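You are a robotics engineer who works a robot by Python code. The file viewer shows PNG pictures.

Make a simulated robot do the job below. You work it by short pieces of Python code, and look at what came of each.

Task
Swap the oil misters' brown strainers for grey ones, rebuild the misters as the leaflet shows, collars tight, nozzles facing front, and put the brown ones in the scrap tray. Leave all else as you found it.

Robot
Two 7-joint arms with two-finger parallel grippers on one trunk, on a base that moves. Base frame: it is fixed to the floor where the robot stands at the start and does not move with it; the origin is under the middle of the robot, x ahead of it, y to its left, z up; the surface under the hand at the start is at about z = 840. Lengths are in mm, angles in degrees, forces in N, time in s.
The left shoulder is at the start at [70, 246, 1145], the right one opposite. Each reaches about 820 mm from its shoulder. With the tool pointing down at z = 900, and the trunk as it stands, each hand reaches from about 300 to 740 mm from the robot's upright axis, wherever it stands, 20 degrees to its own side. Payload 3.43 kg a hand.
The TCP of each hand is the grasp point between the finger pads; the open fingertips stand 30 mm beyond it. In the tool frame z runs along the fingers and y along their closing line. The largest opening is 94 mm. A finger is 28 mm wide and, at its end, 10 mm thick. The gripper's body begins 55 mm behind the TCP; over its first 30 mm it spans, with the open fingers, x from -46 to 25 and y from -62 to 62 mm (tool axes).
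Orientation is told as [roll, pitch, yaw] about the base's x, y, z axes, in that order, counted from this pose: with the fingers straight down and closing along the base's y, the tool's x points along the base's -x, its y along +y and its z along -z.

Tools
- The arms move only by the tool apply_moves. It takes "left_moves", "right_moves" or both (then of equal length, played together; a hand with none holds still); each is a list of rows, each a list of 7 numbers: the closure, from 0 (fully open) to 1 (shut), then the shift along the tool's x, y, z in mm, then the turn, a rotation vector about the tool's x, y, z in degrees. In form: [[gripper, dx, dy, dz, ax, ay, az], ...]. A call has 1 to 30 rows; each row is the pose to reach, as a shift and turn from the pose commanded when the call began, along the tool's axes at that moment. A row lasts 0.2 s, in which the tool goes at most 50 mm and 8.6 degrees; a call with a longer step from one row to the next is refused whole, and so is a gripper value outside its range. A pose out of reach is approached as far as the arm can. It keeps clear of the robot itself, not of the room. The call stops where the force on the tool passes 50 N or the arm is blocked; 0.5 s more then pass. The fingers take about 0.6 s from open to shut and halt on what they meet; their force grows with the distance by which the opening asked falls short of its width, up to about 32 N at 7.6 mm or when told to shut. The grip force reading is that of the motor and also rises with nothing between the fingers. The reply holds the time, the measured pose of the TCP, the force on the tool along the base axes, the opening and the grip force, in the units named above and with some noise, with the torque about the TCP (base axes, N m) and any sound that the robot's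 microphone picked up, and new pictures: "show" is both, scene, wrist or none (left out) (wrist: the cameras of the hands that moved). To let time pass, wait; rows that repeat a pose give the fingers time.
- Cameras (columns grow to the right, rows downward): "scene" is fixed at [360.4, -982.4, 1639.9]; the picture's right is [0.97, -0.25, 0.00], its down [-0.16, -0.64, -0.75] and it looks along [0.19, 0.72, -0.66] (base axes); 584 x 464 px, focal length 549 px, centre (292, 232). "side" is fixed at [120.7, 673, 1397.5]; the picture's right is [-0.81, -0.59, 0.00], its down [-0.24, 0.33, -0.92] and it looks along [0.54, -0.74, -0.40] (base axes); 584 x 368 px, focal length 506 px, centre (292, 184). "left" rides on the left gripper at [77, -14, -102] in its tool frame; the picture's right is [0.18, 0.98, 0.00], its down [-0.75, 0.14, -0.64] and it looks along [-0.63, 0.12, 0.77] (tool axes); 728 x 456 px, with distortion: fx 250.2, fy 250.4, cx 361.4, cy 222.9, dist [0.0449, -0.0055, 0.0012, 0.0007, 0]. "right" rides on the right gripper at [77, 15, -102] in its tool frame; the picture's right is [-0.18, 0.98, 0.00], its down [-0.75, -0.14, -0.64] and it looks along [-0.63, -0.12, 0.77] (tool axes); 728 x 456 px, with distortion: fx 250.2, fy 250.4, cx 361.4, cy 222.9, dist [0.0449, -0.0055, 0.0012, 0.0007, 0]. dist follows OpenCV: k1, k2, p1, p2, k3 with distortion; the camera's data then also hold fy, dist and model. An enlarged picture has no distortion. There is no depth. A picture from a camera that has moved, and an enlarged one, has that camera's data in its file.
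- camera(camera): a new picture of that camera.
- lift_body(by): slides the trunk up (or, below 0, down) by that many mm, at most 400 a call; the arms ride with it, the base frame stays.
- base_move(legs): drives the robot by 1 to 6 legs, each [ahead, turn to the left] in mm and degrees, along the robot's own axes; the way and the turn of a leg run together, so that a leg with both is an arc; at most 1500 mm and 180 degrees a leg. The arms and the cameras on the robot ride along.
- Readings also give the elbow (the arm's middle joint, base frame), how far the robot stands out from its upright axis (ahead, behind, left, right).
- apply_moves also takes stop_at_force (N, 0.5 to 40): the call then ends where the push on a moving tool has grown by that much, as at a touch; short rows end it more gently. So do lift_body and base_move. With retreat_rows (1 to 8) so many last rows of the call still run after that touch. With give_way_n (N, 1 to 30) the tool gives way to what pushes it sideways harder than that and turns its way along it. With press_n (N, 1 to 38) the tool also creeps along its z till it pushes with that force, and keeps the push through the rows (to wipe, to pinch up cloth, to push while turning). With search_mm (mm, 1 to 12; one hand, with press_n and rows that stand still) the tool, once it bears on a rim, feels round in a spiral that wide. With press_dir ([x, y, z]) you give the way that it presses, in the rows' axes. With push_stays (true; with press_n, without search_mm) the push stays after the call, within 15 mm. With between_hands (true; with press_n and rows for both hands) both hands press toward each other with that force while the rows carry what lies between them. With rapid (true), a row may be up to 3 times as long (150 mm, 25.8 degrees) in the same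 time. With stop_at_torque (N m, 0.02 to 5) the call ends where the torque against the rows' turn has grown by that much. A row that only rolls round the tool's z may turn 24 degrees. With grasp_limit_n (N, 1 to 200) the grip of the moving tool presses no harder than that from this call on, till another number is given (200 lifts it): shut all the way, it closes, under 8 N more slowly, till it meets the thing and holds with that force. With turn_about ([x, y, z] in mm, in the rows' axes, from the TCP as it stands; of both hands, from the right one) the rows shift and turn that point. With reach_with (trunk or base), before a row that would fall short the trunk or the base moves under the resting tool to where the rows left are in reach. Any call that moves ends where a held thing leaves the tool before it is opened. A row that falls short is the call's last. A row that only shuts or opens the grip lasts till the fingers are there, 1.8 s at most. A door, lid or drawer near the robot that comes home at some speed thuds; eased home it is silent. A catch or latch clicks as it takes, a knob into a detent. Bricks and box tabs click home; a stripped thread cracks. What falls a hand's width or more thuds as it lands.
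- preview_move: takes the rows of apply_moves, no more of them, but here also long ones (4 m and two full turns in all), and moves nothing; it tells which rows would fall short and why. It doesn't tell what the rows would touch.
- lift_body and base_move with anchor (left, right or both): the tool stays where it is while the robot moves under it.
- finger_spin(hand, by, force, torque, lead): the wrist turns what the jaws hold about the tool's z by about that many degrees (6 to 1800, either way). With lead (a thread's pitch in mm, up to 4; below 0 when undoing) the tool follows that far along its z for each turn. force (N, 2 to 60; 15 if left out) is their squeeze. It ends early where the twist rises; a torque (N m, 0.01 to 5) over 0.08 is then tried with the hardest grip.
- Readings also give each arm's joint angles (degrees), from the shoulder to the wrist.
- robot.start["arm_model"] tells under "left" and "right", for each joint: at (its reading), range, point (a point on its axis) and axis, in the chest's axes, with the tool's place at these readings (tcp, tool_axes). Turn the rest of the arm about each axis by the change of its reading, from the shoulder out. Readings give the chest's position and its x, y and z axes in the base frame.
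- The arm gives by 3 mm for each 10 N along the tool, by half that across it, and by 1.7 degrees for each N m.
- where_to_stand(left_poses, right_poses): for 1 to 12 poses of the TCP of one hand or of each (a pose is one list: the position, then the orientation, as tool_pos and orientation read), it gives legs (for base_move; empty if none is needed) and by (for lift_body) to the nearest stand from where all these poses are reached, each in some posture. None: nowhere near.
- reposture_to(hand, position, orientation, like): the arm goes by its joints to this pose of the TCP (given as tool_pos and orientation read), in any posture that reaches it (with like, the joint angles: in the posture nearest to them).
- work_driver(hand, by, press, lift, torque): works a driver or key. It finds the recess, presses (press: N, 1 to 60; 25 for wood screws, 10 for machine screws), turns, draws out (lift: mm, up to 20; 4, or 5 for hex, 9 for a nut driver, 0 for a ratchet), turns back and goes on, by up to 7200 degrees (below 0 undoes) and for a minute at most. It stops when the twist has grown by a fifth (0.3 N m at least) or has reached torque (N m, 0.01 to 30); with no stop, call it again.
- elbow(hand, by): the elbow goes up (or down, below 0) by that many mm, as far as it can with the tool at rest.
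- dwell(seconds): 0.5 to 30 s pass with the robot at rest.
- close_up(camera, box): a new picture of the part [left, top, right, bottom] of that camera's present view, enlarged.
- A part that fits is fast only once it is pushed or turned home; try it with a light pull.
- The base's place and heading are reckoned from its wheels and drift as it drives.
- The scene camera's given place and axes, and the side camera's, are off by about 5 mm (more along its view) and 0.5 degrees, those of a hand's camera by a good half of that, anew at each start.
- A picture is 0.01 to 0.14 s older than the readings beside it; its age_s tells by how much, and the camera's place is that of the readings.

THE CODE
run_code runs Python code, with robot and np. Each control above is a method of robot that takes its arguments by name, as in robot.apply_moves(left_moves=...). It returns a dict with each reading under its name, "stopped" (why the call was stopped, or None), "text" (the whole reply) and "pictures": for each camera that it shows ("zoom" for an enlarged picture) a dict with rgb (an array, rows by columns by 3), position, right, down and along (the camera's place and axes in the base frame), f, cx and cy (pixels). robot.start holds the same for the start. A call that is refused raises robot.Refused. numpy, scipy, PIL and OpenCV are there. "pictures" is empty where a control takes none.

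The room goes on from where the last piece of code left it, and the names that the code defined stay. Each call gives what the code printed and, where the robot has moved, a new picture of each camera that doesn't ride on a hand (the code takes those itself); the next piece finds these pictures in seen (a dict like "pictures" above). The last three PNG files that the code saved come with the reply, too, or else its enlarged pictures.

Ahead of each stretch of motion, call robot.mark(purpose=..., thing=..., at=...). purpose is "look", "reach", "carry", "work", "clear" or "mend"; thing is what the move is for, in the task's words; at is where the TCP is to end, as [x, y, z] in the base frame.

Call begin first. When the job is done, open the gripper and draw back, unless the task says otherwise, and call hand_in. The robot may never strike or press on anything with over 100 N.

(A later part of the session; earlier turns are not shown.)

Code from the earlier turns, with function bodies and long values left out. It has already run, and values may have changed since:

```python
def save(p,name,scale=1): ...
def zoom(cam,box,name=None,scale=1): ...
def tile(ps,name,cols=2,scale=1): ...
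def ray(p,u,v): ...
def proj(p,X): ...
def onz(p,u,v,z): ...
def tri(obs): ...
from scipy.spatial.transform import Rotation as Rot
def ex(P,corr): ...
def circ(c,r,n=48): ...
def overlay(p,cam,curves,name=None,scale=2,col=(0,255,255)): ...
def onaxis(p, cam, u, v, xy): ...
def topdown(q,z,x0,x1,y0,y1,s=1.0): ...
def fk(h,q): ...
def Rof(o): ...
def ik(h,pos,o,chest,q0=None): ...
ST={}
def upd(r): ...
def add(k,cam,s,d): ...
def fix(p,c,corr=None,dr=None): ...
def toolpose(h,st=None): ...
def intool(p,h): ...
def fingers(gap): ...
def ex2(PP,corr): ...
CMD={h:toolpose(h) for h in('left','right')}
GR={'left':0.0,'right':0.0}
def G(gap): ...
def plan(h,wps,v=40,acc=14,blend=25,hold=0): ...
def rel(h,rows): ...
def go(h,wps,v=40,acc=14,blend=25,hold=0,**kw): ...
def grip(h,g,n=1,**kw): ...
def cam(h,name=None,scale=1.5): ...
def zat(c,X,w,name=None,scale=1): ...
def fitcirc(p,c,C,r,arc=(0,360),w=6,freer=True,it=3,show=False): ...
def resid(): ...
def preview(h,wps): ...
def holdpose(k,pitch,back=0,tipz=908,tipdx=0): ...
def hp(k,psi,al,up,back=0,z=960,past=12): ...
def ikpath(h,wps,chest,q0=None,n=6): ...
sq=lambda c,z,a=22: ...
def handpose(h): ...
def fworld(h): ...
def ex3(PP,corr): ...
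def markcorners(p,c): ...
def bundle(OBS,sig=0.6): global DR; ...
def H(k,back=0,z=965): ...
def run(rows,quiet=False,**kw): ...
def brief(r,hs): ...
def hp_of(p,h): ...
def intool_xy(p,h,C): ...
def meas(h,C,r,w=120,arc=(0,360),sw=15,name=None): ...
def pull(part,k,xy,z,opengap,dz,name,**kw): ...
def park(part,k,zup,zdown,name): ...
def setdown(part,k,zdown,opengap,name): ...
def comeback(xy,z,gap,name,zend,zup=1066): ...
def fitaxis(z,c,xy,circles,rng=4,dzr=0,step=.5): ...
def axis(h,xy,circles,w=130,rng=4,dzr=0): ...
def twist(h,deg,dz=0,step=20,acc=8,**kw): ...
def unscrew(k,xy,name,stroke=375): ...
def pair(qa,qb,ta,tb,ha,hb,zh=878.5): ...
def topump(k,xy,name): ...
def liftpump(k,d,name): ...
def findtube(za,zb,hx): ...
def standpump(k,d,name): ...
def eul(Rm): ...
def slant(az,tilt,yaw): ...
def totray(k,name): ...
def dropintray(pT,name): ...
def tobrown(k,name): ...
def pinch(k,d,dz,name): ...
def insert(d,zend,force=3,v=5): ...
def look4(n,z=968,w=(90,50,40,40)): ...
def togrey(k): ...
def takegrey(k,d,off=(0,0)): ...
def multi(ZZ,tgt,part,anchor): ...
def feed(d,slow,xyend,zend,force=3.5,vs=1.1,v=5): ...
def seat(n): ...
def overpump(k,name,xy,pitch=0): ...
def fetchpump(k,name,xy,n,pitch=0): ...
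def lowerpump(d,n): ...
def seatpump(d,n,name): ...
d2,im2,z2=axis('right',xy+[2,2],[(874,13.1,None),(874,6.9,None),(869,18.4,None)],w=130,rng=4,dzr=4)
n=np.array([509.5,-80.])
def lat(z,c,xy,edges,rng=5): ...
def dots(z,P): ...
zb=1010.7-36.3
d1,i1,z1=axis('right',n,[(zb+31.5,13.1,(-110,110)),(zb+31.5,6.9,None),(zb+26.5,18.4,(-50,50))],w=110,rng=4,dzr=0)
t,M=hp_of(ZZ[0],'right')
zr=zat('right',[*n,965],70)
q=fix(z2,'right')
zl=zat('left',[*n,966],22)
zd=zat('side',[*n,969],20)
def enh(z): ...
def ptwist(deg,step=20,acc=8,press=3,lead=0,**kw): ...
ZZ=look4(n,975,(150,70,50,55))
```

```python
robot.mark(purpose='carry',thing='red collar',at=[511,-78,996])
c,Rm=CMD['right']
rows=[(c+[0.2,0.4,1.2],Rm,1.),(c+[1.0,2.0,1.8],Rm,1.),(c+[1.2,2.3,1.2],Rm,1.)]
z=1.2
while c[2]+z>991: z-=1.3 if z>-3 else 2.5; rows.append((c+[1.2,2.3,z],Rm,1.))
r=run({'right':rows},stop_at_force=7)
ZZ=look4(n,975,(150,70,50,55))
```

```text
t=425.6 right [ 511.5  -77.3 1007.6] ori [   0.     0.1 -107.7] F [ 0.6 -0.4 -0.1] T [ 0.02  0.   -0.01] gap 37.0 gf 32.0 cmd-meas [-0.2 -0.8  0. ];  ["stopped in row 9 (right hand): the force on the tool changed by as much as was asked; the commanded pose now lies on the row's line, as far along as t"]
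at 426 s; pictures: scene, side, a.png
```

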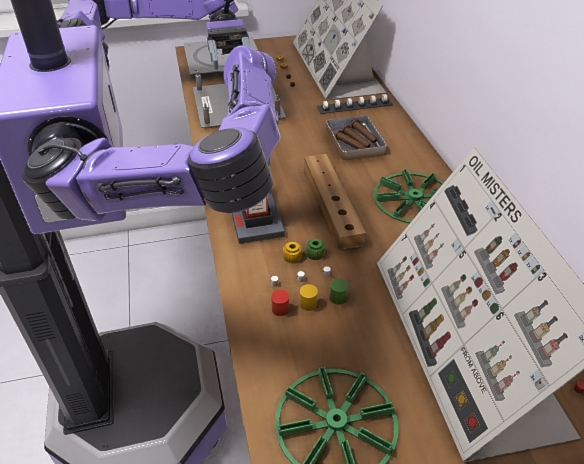

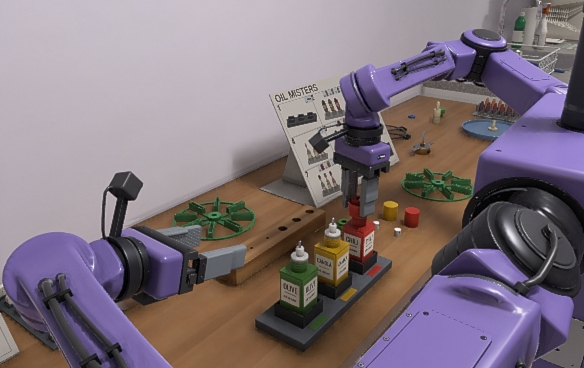

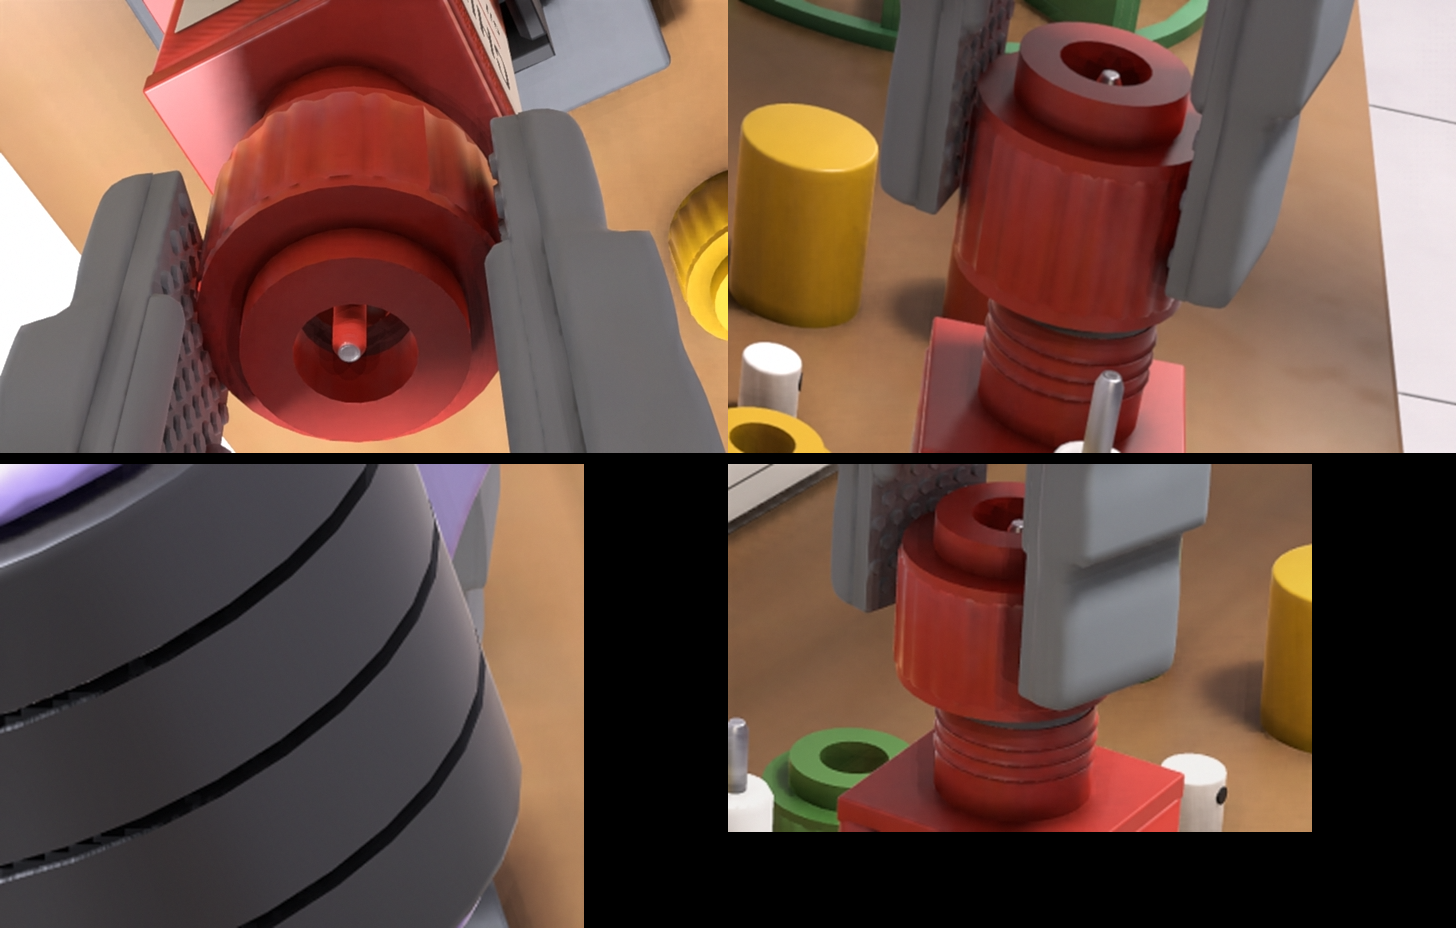

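```python
d=multi(ZZ,[(349,351),(1110,74),None,None],[(356,353),(1106,66),None,None],[*n,999])
zl=zat('left',[*n,975],50); zd=zat('side',[*n,972],40)
zb=969
out=[]
for z,c,dz in ((zl,'left',-3),(zd,'side',-1)):
    o1,u,P1=lat(z,c,n,[(-1,13.7,948+dz,953+dz),(1,13.7,948+dz,953+dz)])
    o2,u,P2=lat(z,c,n,[(-1,18.9,zb+2+dz,zb+10+dz)])
    o3,u,P3=lat(z,c,n,[(-1,13.1,zb+27.5+dz,zb+31+dz)]+([(1,13.1,zb+27.5+dz,zb+31+dz)] if c=='left' else []))
    print(c,u,'neck',o1,'collar',o2,'boss',o3); zz_=dict(z); zz_['rgb']=enh(z); out.append(dots(zz_,[P1,P2,P3]))
d1,i1,z1=axis('right',n,[(zb+32,13.1,None),(zb+32,6.9,None),(zb+27,18.4,(-50,50))],w=130,rng=5,dzr=2)
d2,i2,z1=axis('right',n,[(945,13.7,(-50,50))],w=130,rng=5,dzr=0)
tile(out+[i1,i2],'a.png')
```

```text
offset [-0.87  0.02 -0.94] [0.1, 0.1]
left [-1.    0.09] neck -0.10000000000001741 collar -2.500000000000009 boss -2.0000000000000107
side [-0.89 -0.45] neck 0.19999999999998153 collar -1.2000000000000135 boss -2.9000000000000075
axis [508.7 -79.6   1.5] score 0.71 rel hand [-0.03 -0.79] hand [ 508.73  -78.81 1009.73]
axis [504.5 -83.5   0. ] score 0.73 rel hand [-4.23 -4.69] hand [ 508.73  -78.81 1009.73]
at 426 s; pictures: a.png
```

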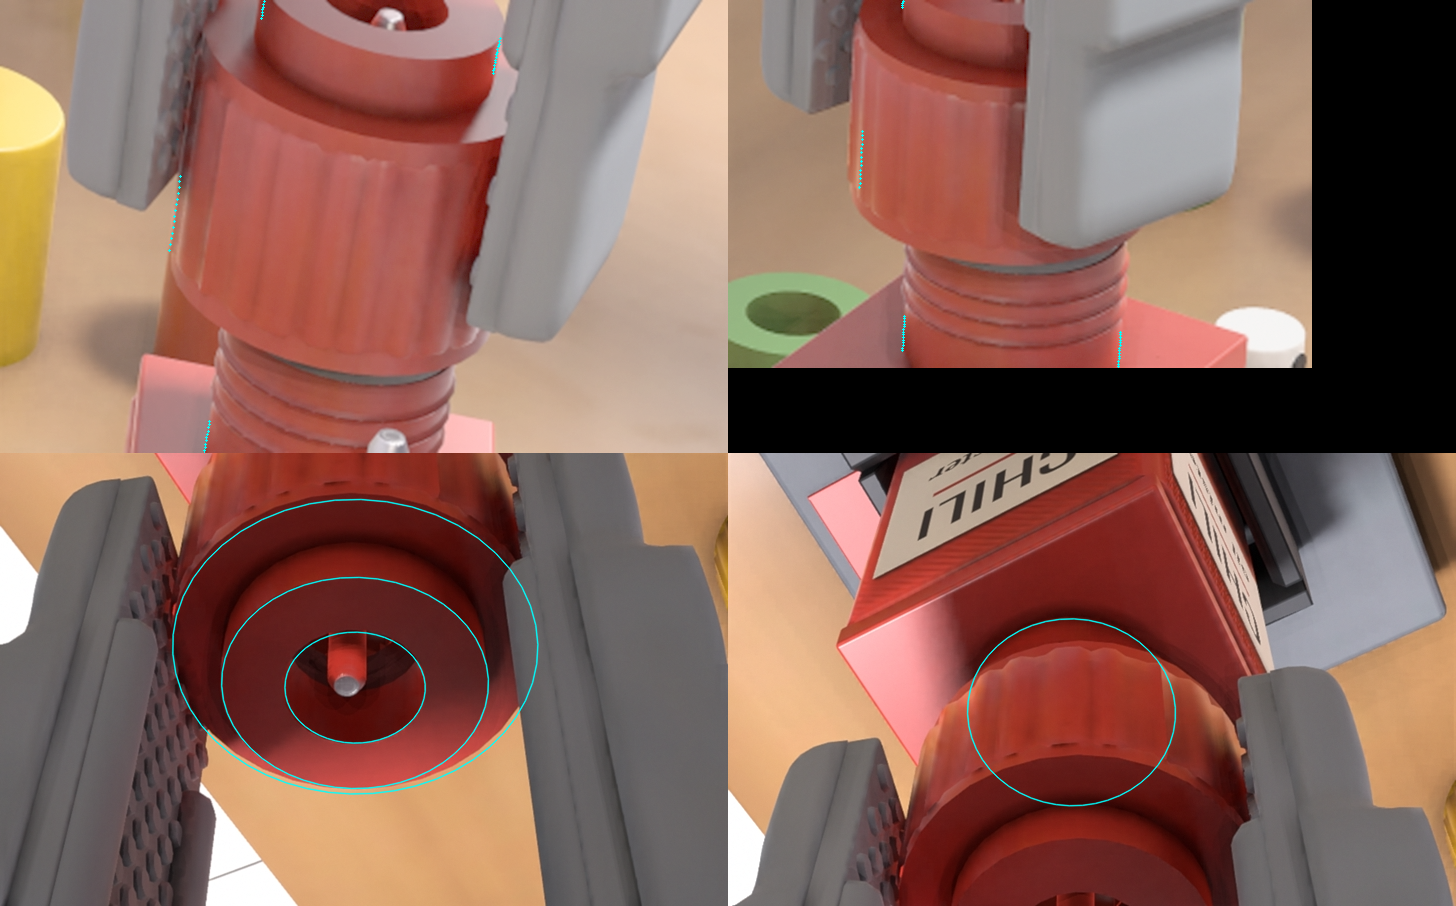

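```python
robot.mark(purpose='carry',thing='red collar',at=[509.3,-79.6,996])
c,Rm=CMD['right']; e=np.array([-2.0,-1.7,0])
rows=[(c+e*.5+[0,0,0.4],Rm,1.),(c+e+[0,0,0.4],Rm,1.),(c+e+[0,0,0],Rm,1.)]
z=0
while c[2]+z>991: z-=1.3 if z>-6 else 2.; rows.append((c+e+[0,0,z],Rm,1.))
r=run({'right':rows},stop_at_force=5)
ZZ=look4(n,972,(150,70,50,55))
```

```text
t=428.5 right [509.8 -80.1 999. ] ori [   0.1    0.1 -107.7] F [0.6 0.1 0.2] T [-0.04 -0.06 -0.01] gap 37.0 gf 31.7 cmd-meas [-0.5  0.3  0. ];  ["stopped in row 12 (right hand): the force on the tool changed by as much as was asked; the commanded pose now lies on the row's line, as far along as "]
at 429 s; pictures: scene, side, a.png
```

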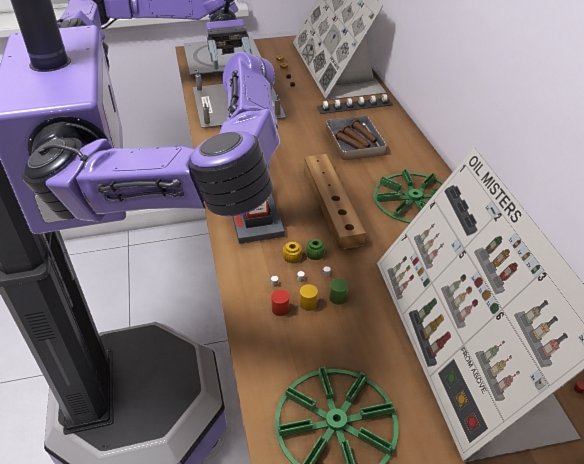

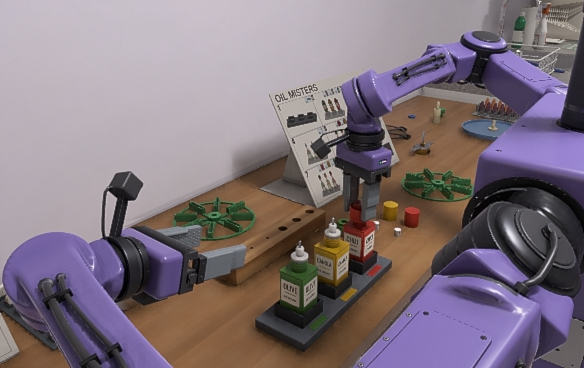

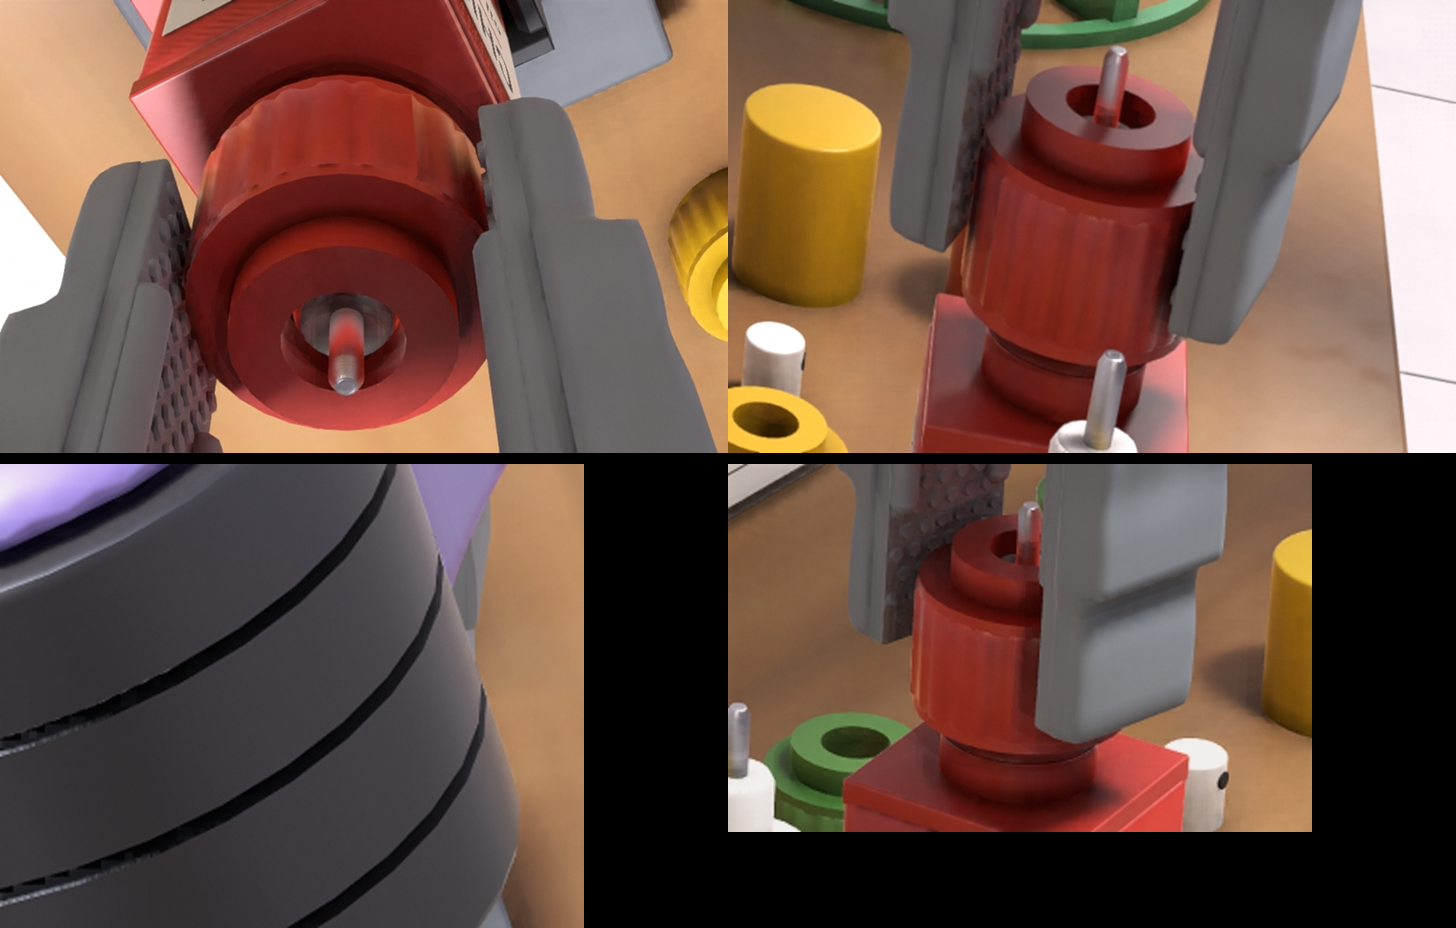

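```python
robot.mark(purpose='work',thing='red collar',at=[509.3,-79.8,989])
r,a=ptwist(-335,step=21,acc=7,press=3.5,stop_at_torque=0.3)
ZZ=look4(n,972,(150,70,50,55))
```

```text
t=432.9 right [509.1 -78.7 996.3] ori [  0.   -0.3 -83.3] F [0.4 0.  2.6] T [-0.02  0.01  0.01] gap 37.0 gf 32.1 cmd-meas [ 0.2 -1.1  0. ];  []
   turned -335 [170.9, -18.3, 23.2, 121.2, 31.8, -51.8, 110.1]
time_s: 432.9
left_tool_pos: [531.2, 293.9, 1068.1]
left_orientation: [-1.7, 74.5, 86.1]
left_force: [0.0, -0.4, 0.4]
left_ft_torque: [0.0, 0.01, 0.0]
left_finger_gap: 69.8
left_finger_force: 0.0
left_joint angles: [122.9, 93.6, 54.6, 108.3, 9.1, -91.5, 118.6]
left_elbow: [205.4, 537.2, 1131.0]
right_tool_pos: [509.1, -78.7, 996.3]
right_orientation: [0.0, -0.3, -83.3]
right_force: [0.4, 0.0, 2.6]
at 433 s; pictures: scene, side, a.png
```

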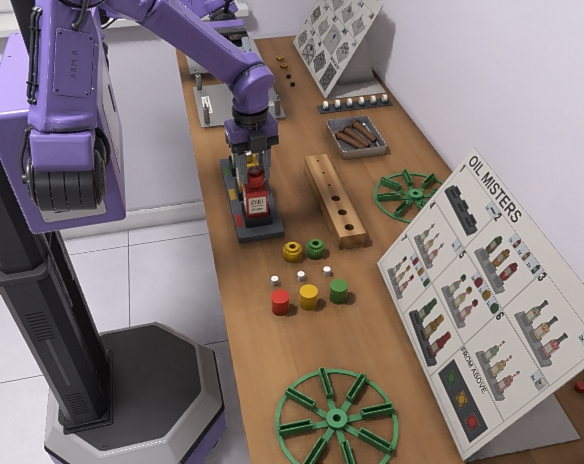

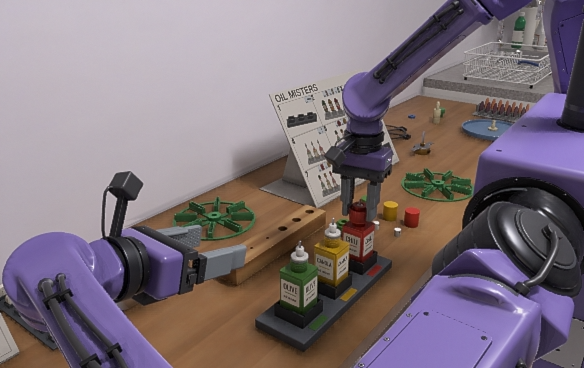

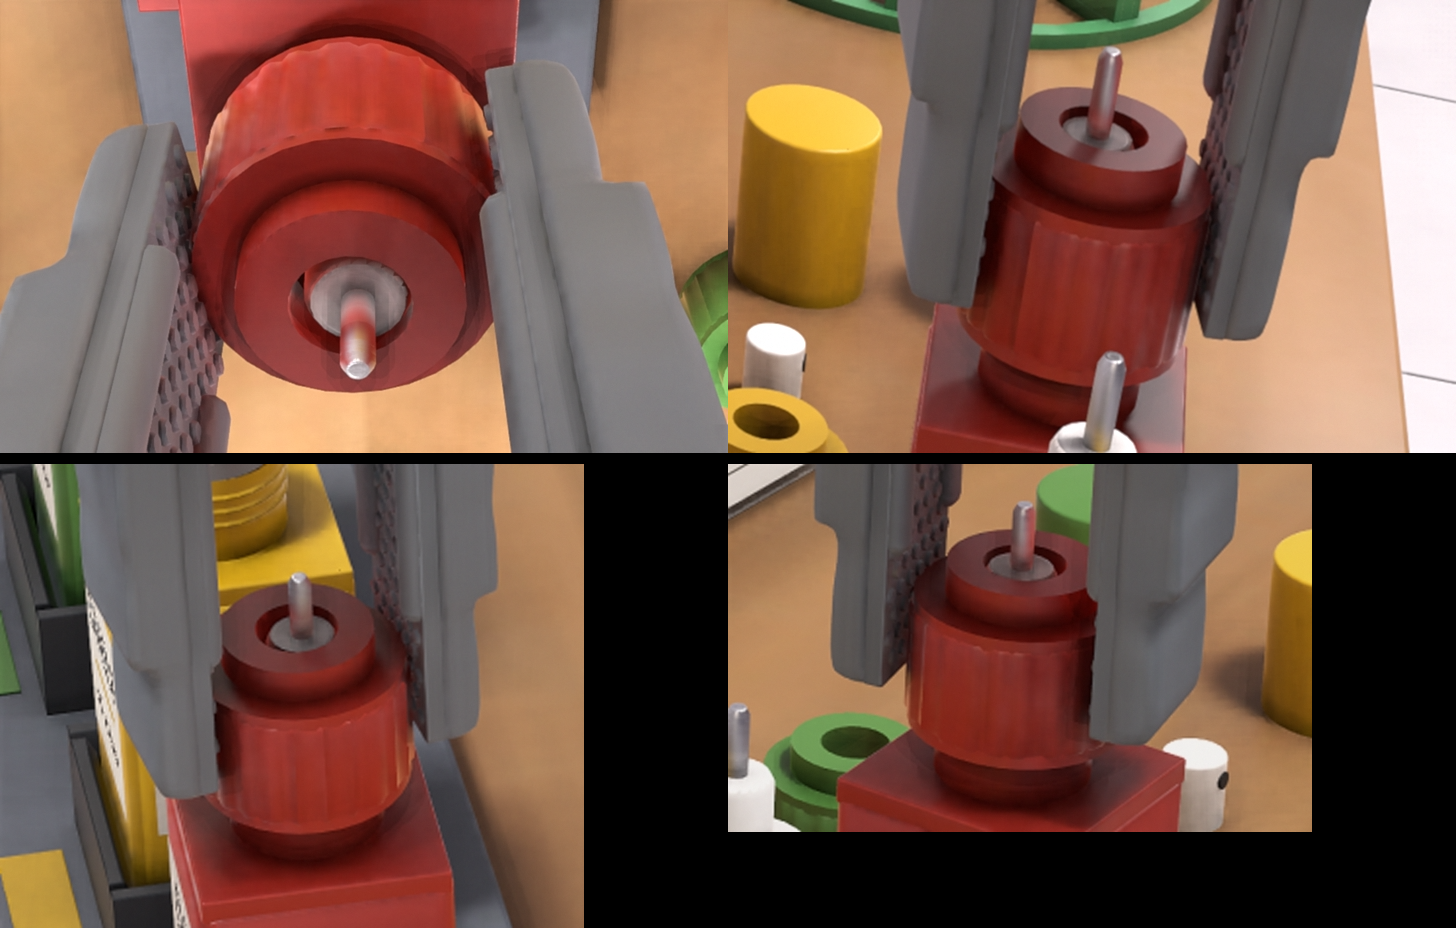

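```python
def ptwist(deg,step=20,acc=8,press=3,lead=0,**kw):
    h='right'; p0,Rm0=CMD[h]; n_=1; A=abs(deg)
    while True:
        st=np.minimum(step,np.minimum(acc*(np.arange(n_)+.6),acc*1.2*(np.arange(n_)[::-1]+.6)))
        if st.sum()>=A: break
        n_+=1
    f=np.r_[np.zeros(lead),np.cumsum(st)/st.sum()]
    r=upd(robot.apply_moves(right_moves=[[GR[h],0,0,0,0,0,-deg*t] for t in f],press_n=press,**kw))
    m,Mm=toolpose(h); t=1
    if r['stopped']:
        import re
        e=np.degrees(Rot.from_matrix(Mm@Rm0.T).as_rotvec()[2]); k=int(re.search(r'row (\d+)',r['stopped']).group(1)); a=deg*f[min(k,len(f))-1]
        e+=360*np.round((a-e)/360); t=e/deg
    CMD[h]=(np.array([p0[0],p0[1],m[2]]),Rot.from_euler('z',deg*t,degrees=True).as_matrix()@Rm0)
    brief(r,[h]); print('   turned %.0f'%(deg*t),ST['right_joint angles'])
    return r,deg*t
def rewind(deg=365,dz=0):
    grip('right',G(48),quiet=True)
    r,a=twist('right',deg,dz=dz,step=23.5,acc=12)
    assert not r['stopped']
    grip('right',1.0,quiet=True)
base0=zat('side',[505,10,850],150); base1=zat('scene',[505,-100,850],90)
rewind(365,-2)
r,a=ptwist(-365,step=22,acc=9,press=3,stop_at_torque=0.3)
if not r['stopped']:
    rewind(365)
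    r,a=ptwist(-365,step=14,acc=9,press=3,stop_at_torque=0.25)
ZZ=look4(n,972,(150,70,50,55))
```

```text
t=438.1 right [510.2 -78.3 993.2] ori [  0.   -0.1 -77.8] F [-0.2  0.2  0.3] T [-0.01 -0.02  0.04] gap 47.9 gf 0.0 cmd-meas [-0.9 -1.5  1.1];  []
   turned 365 joints [101.2, 38.9, 86.3, 121.2, -46.5, -107.5, -166.1]
t=443.2 right [509.9 -78.4 989.5] ori [ -0.1  -0.2 -82.8] F [-0.1 -0.6  2.6] T [-0.05 -0.02  0.  ] gap 36.4 gf 32.0 cmd-meas [-0.6 -1.4  0. ];  []
   turned -365 [169.2, -17.3, 23.5, 121.3, 29.3, -50.2, 110.8]
t=447.8 right [510.5 -78.7 988.9] ori [  0.1  -0.1 -77.7] F [ 0.6 -0.2 -0.7] T [-0.02 -0.01  0.  ] gap 48.2 gf 0.1 cmd-meas [-1.2 -1.1  0.6];  []
   turned 365 joints [102.4, 39.0, 84.7, 121.4, -47.2, -105.6, -167.3]
t=454.7 right [509.6 -78.6 985.3] ori [  0.1   0.  -83. ] F [ 0.2 -0.9  1.1] T [-0.01  0.   -0.01] gap 36.2 gf 31.7 cmd-meas [-0.3 -1.2  0. ];  []
   turned -365 [169.4, -18.2, 23.1, 121.5, 30.9, -49.5, 109.2]
at 455 s; pictures: scene, side, a.png
```

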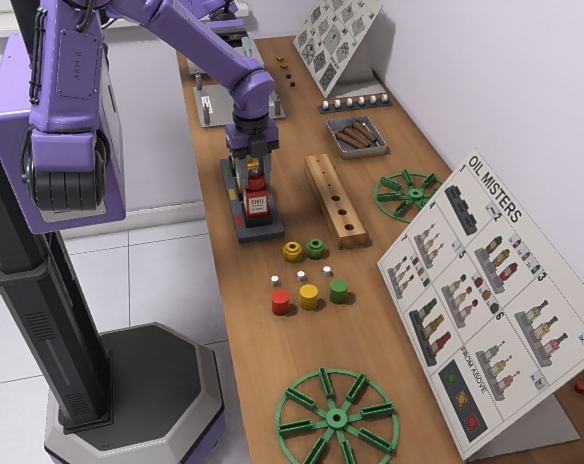

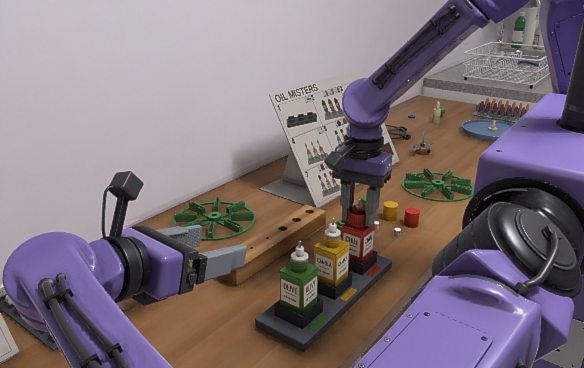

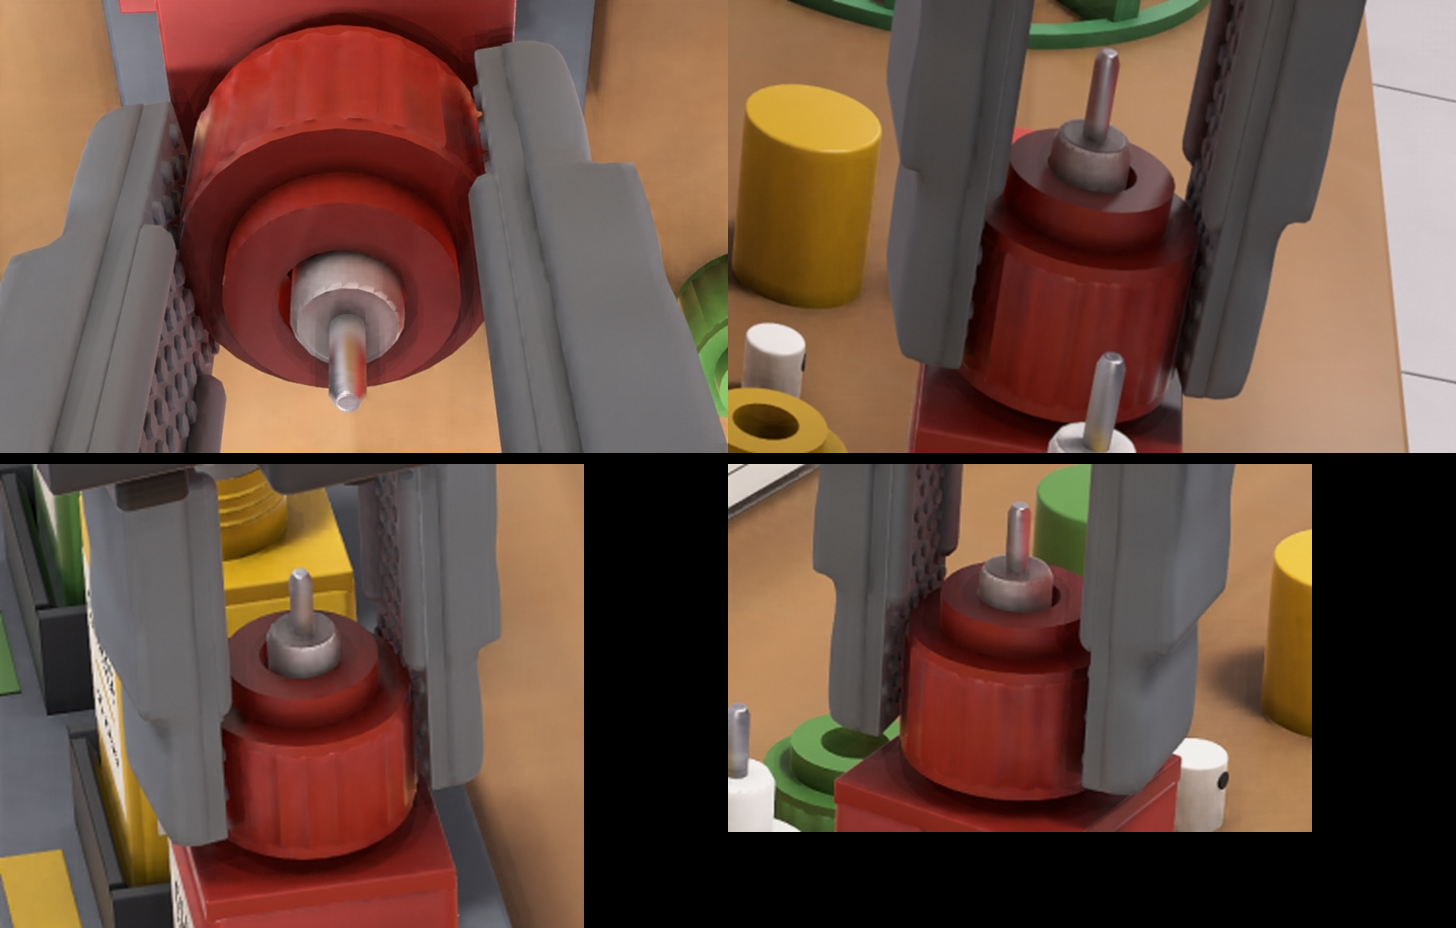

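```python
rewind(185)
r,a=ptwist(-185,step=7,acc=6,press=3,stop_at_torque=0.3); print(r['stopped'])
ZZ=look4(n,972,(150,70,50,55))
```

```text
t=457.9 right [509.5 -79.8 985.4] ori [  0.   -0.1 101.9] F [-0.1  1.1 -0.1] T [ 0.   -0.03  0.  ] gap 48.2 gf 0.1 cmd-meas [-0.2 -0.  -0.1];  []
   turned 185 joints [138.8, 25.3, 49.2, 121.4, -36.5, -69.3, -12.9]
t=460.7 right [510.7 -80.  984.5] ori [ 0.1  0.  71.2] F [-0.2 -0.9  1.4] T [ 0.    0.04 -0.16] gap 36.3 gf 30.5 cmd-meas [-1.4  0.2  0. ];  ['stopped in row 7 (right hand): the torque grew by the amount asked; the commanded pose is now the measured one']
   turned -31 [145.8, 18.9, 42.7, 121.4, -29.7, -61.9, 9.6]
stopped in row 7 (right hand): the torque grew by the amount asked; the commanded pose is now the measured one
at 461 s; pictures: scene, side, a.png
```

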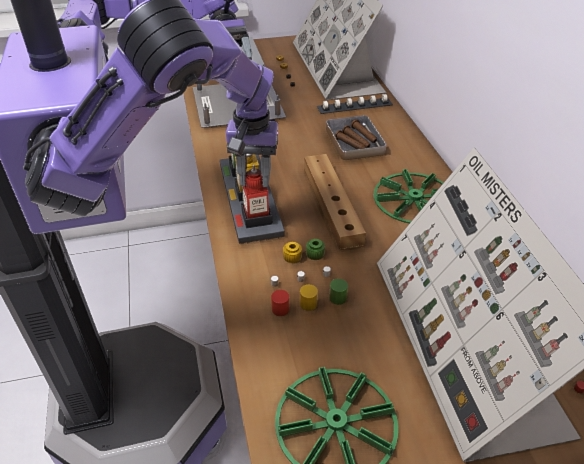

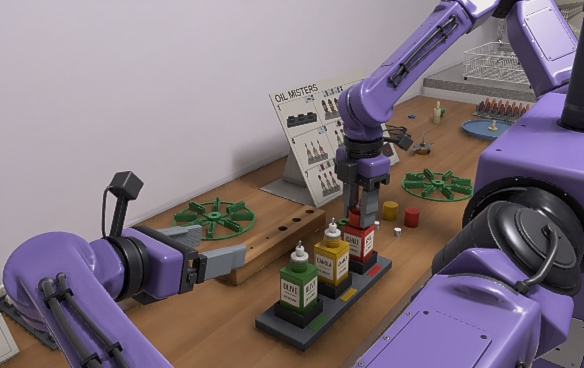

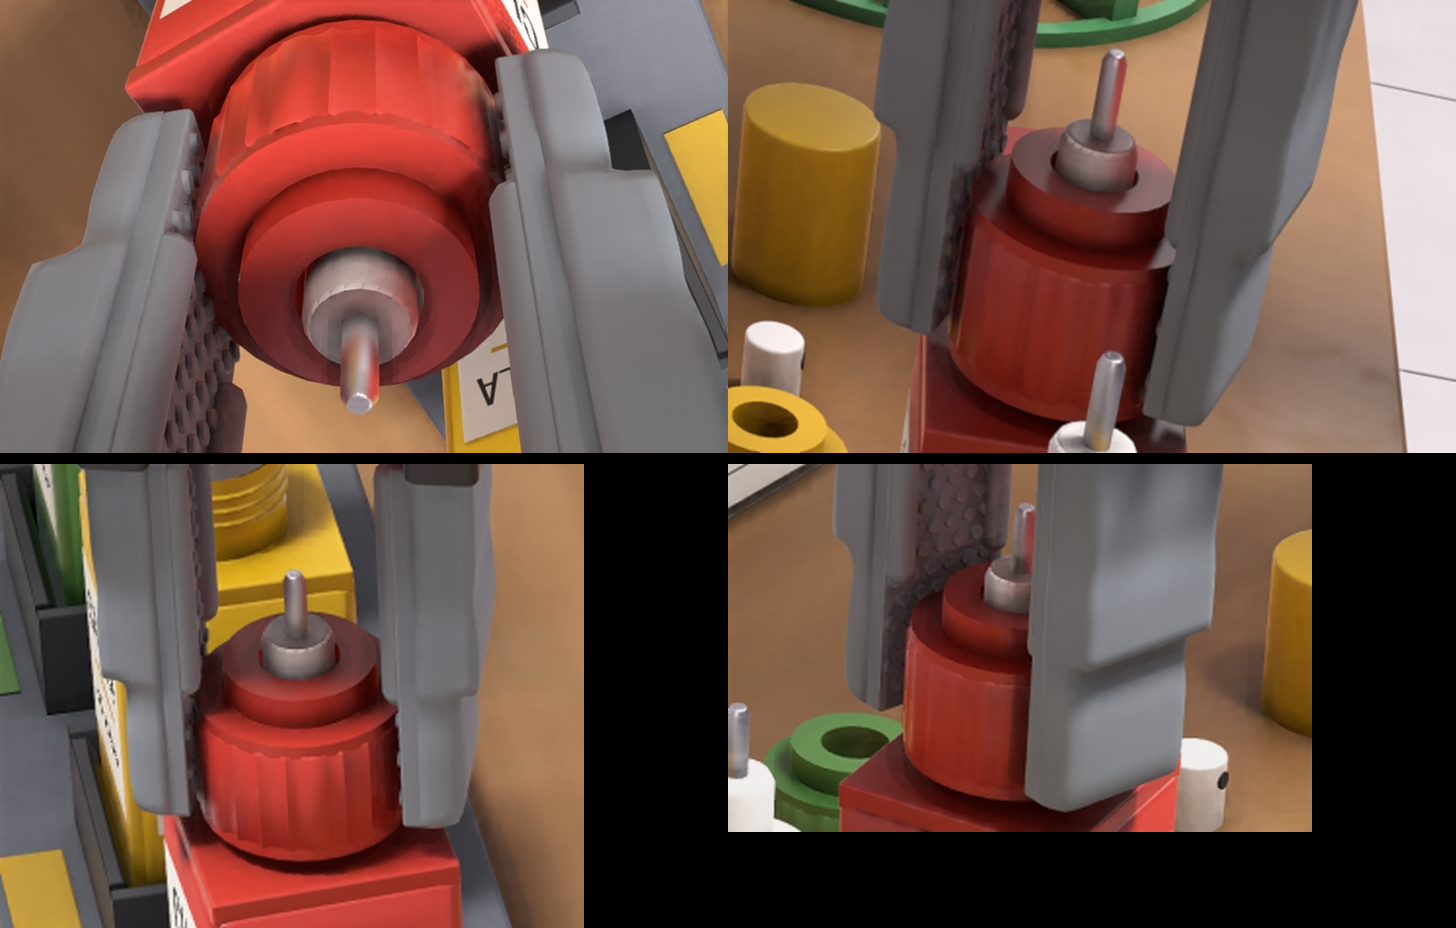

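```python
r,a=twist('right',-16,step=2,acc=2,stop_at_torque=0.6); print(r['stopped'],r['right_ft_torque'],r.get('heard'))
b0=zat('side',[505,10,850],150); b1=zat('scene',[505,-100,850],90)
tile([base0,b0,zat('right',[*n,972],150),b1],'a.png')
```

```text
t=462.6 right [510.3 -79.7 984.5] ori [-0.2  0.2 62.5] F [-0.2  0.4  0.3] T [ 0.    0.05 -0.02] gap 36.3 gf 30.7 cmd-meas [-1.  -0.1  0. ];  ['stopped in row 7 (right hand): the torque grew by the amount asked; the commanded pose is now the measured one']
   turned -9 joints [147.9, 16.8, 41.0, 121.6, -27.6, -59.6, 15.7]
stopped in row 7 (right hand): the torque grew by the amount asked; the commanded pose is now the measured one [0.0, 0.05, -0.02] None
at 463 s; pictures: scene, side, a.png
```

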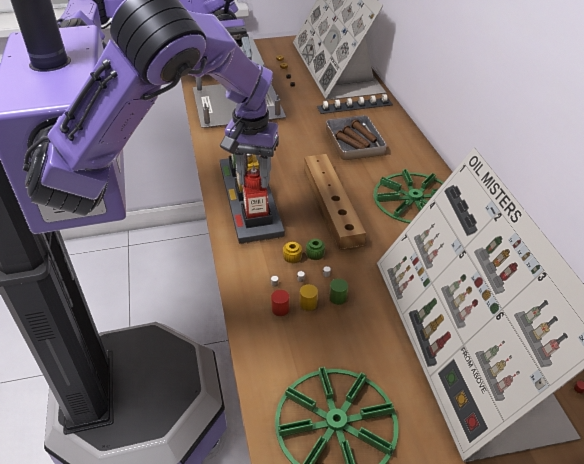

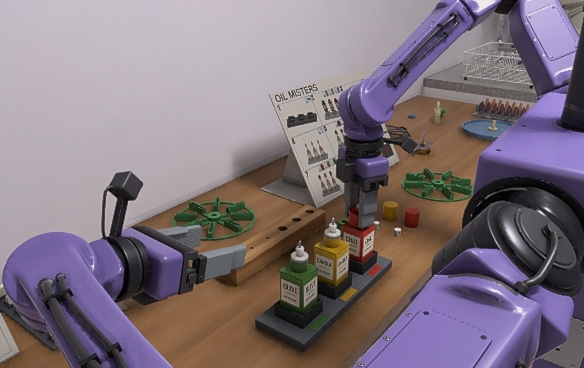

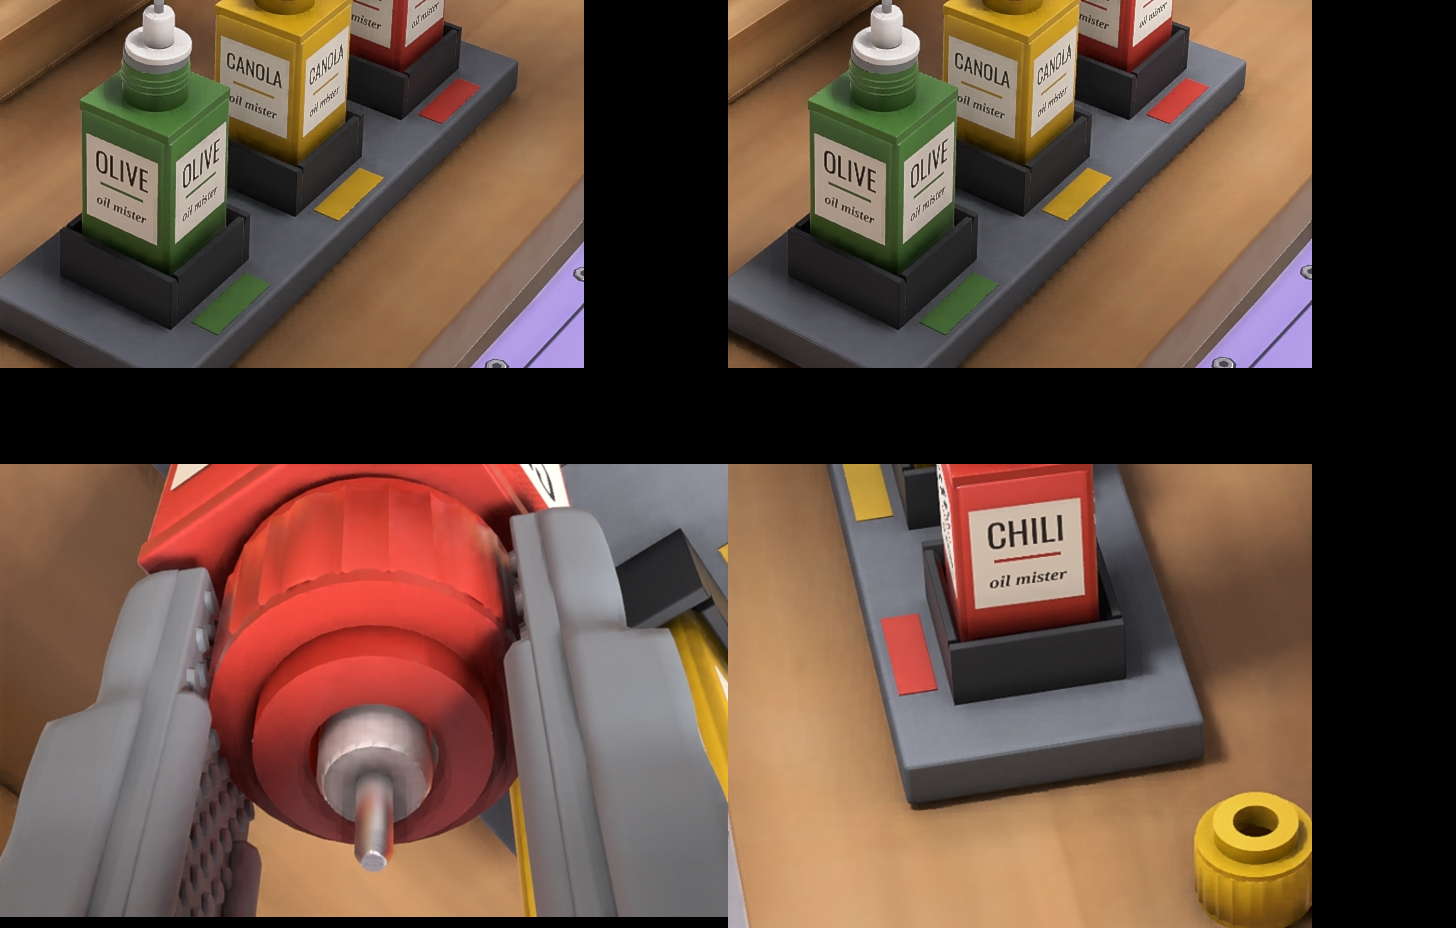

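```python
def overcol(name,xy,frm):
    robot.mark(purpose='clear',thing=frm,at=[*CMD['right'][0][:2],1040])
    grip('right',G(48),quiet=True)
    c,Rm=CMD['right']; y0=ST['right_orientation'][2]
    if y0<-95: y0+=360
    f=lambda t:[0,0,y0+(180-y0)*t]
    robot.mark(purpose='reach',thing=name,at=[*xy,876])
    wps=[([c[0],c[1],1046],f(.12),G(50)),([xy[0]-6,xy[1]+22,1046],f(.6)),([*xy,975],f(.9)),([*xy,935],f(1)),([*xy,910],f(1))]
    go('right',wps,v=42,acc=11,blend=[18,30,30,10])
    d,im,z=axis('right',np.array(xy)+[-2,2],[(873.5,13.1,None),(873.5,6.9,None),(868.5,18.4,(-60,60))],w=130,rng=6,dzr=2)
    return d,im
d,im=overcol('yellow collar',[561.5,-198.5],'red collar')
tile([im,zat('side',[510,-35,975],90),zat('left',[510,-35,975],110),zat('scene',[560,-200,865],60)],'a.png')
```

```text
t=467.7 right [ 561.  -198.3  911.3] ori [  0.2  -0.1 179.8] F [-0.7  0.4  0.1] T [0.01 0.   0.02] gap 50.5 gf 0.0 cmd-meas [ 0.5 -0.2 -1.3];  []
axis [ 560.1 -196.4    1.5] score 1.37 rel hand [ 0.27 -0.35] hand [ 559.83 -196.05  912.68]
at 468 s; pictures: scene, side, a.png
```

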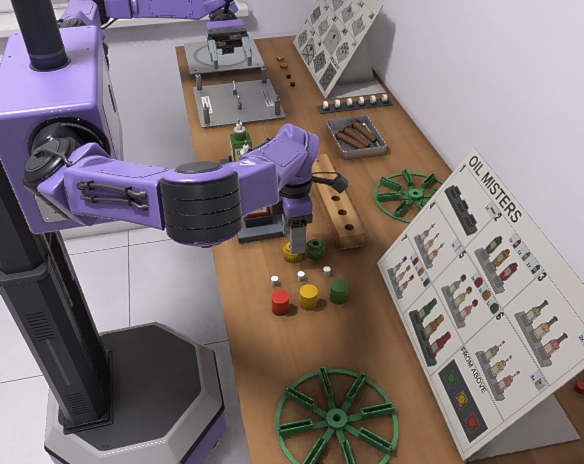

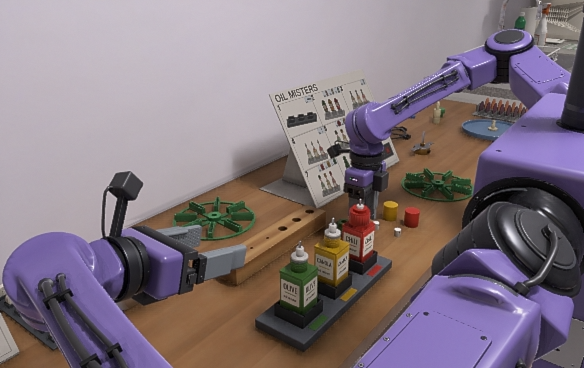

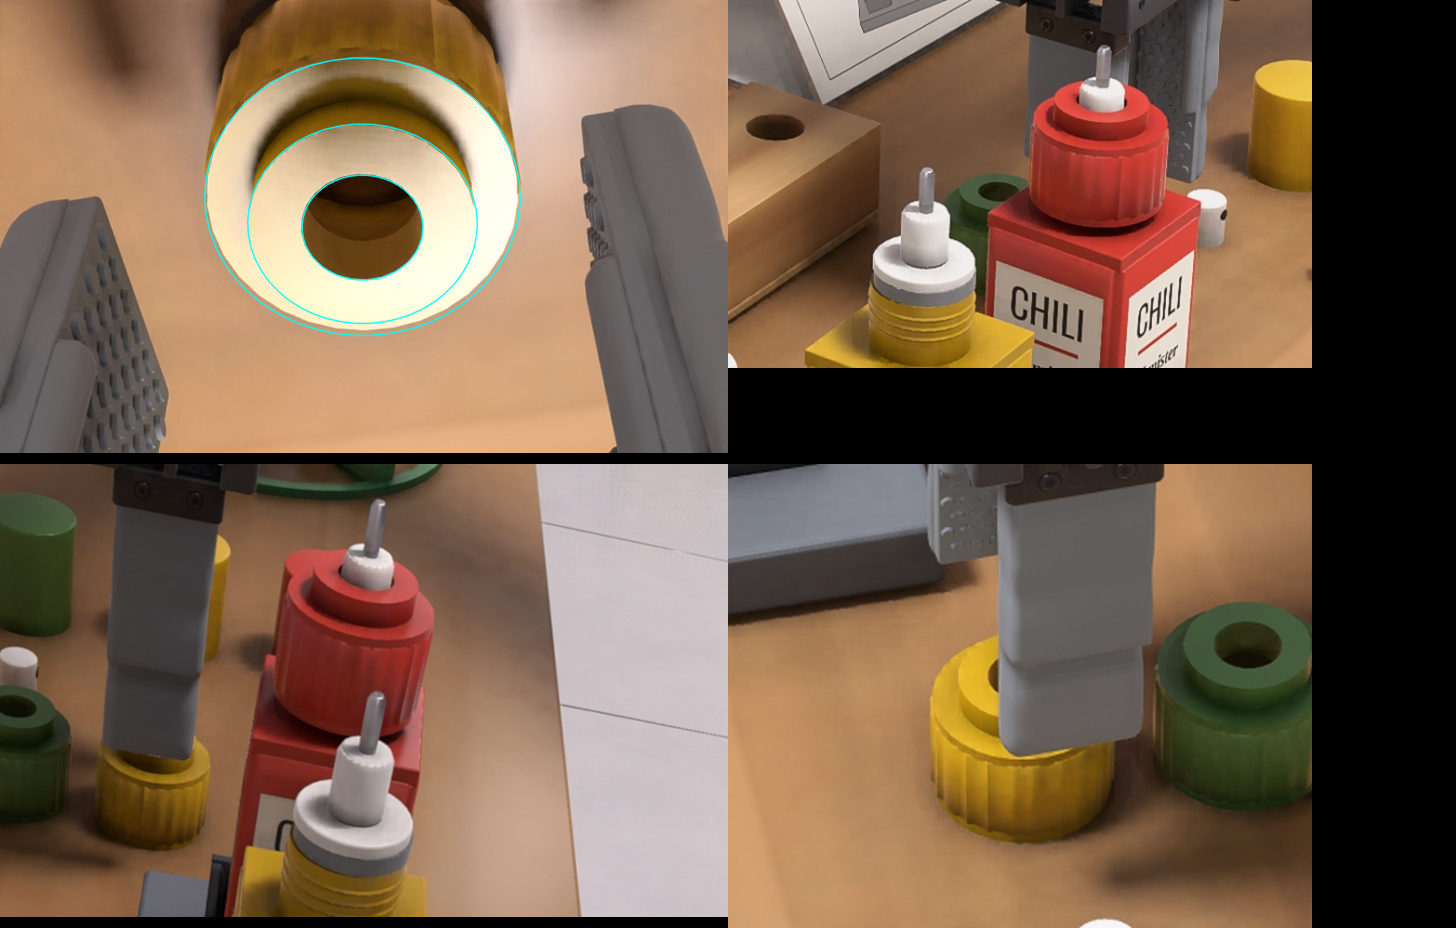

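```python
def fetchcol(name,dxy,n,zstop=1043):
    c=CMD['right'][0]; p=c[:2]+dxy
    go('right',[([*p,898],),([*p,875.5],None,G(43))],v=16,acc=7,blend=6)
    grip('right',1.0,grasp_limit_n=200)
    off=ST['right_tool_pos'][2]-842
    c=CMD['right'][0].copy()
    wps=[([c[0],c[1],930],[0,0,180]),([c[0]-4,c[1]+12,1066],[0,0,215]),([*n,1066],[0,0,277]),([*n,zstop+7],[0,0,282]),([*n,zstop],[0,0,282])]
    robot.mark(purpose='carry',thing=name,at=[*n,997])
    go('right',wps,v=42,acc=9,blend=[25,28,10,3])
    print(ST['right_joint angles'],off)
    return off
n=np.array([510.8,13.5])
off=fetchcol('yellow collar',np.array([0,-0.2]),n)
ZZ=look4(n,975,(80,60,50,45))
```

```text
t=469.2 right [ 560.6 -197.7  876.9] ori [  0.4   0.2 179.9] F [ 0.1 -0.7  0.2] T [-0.01  0.    0.03] gap 43.2 gf 0.0 cmd-meas [ 0.9 -1.  -1.4];  []
t=469.8 right [ 560.6 -197.6  877.1] ori [  0.4   0.2 179.9] F [0.4 0.  0.3] T [ 0.   -0.01  0.06] gap 36.8 gf 32.1 cmd-meas [ 0.9 -1.1 -1.6];  ['left_mean force: [0.24, 0.05, 0.24]', 'right_mean force: [-0.28, -0.26, 0.18]']
t=474.4 right [ 509.6   13.2 1043.1] ori [  0.3  -0.1 -78.1] F [ 0.4 -0.7 -0.9] T [-0.02  0.   -0.02] gap 36.8 gf 31.9 cmd-meas [ 1.2  0.3 -0.1];  []
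[113.3, 19.9, 83.6, 107.3, -36.6, -103.1, -164.5] 35.10000000000002
at 474 s; pictures: scene, side, a.png
```

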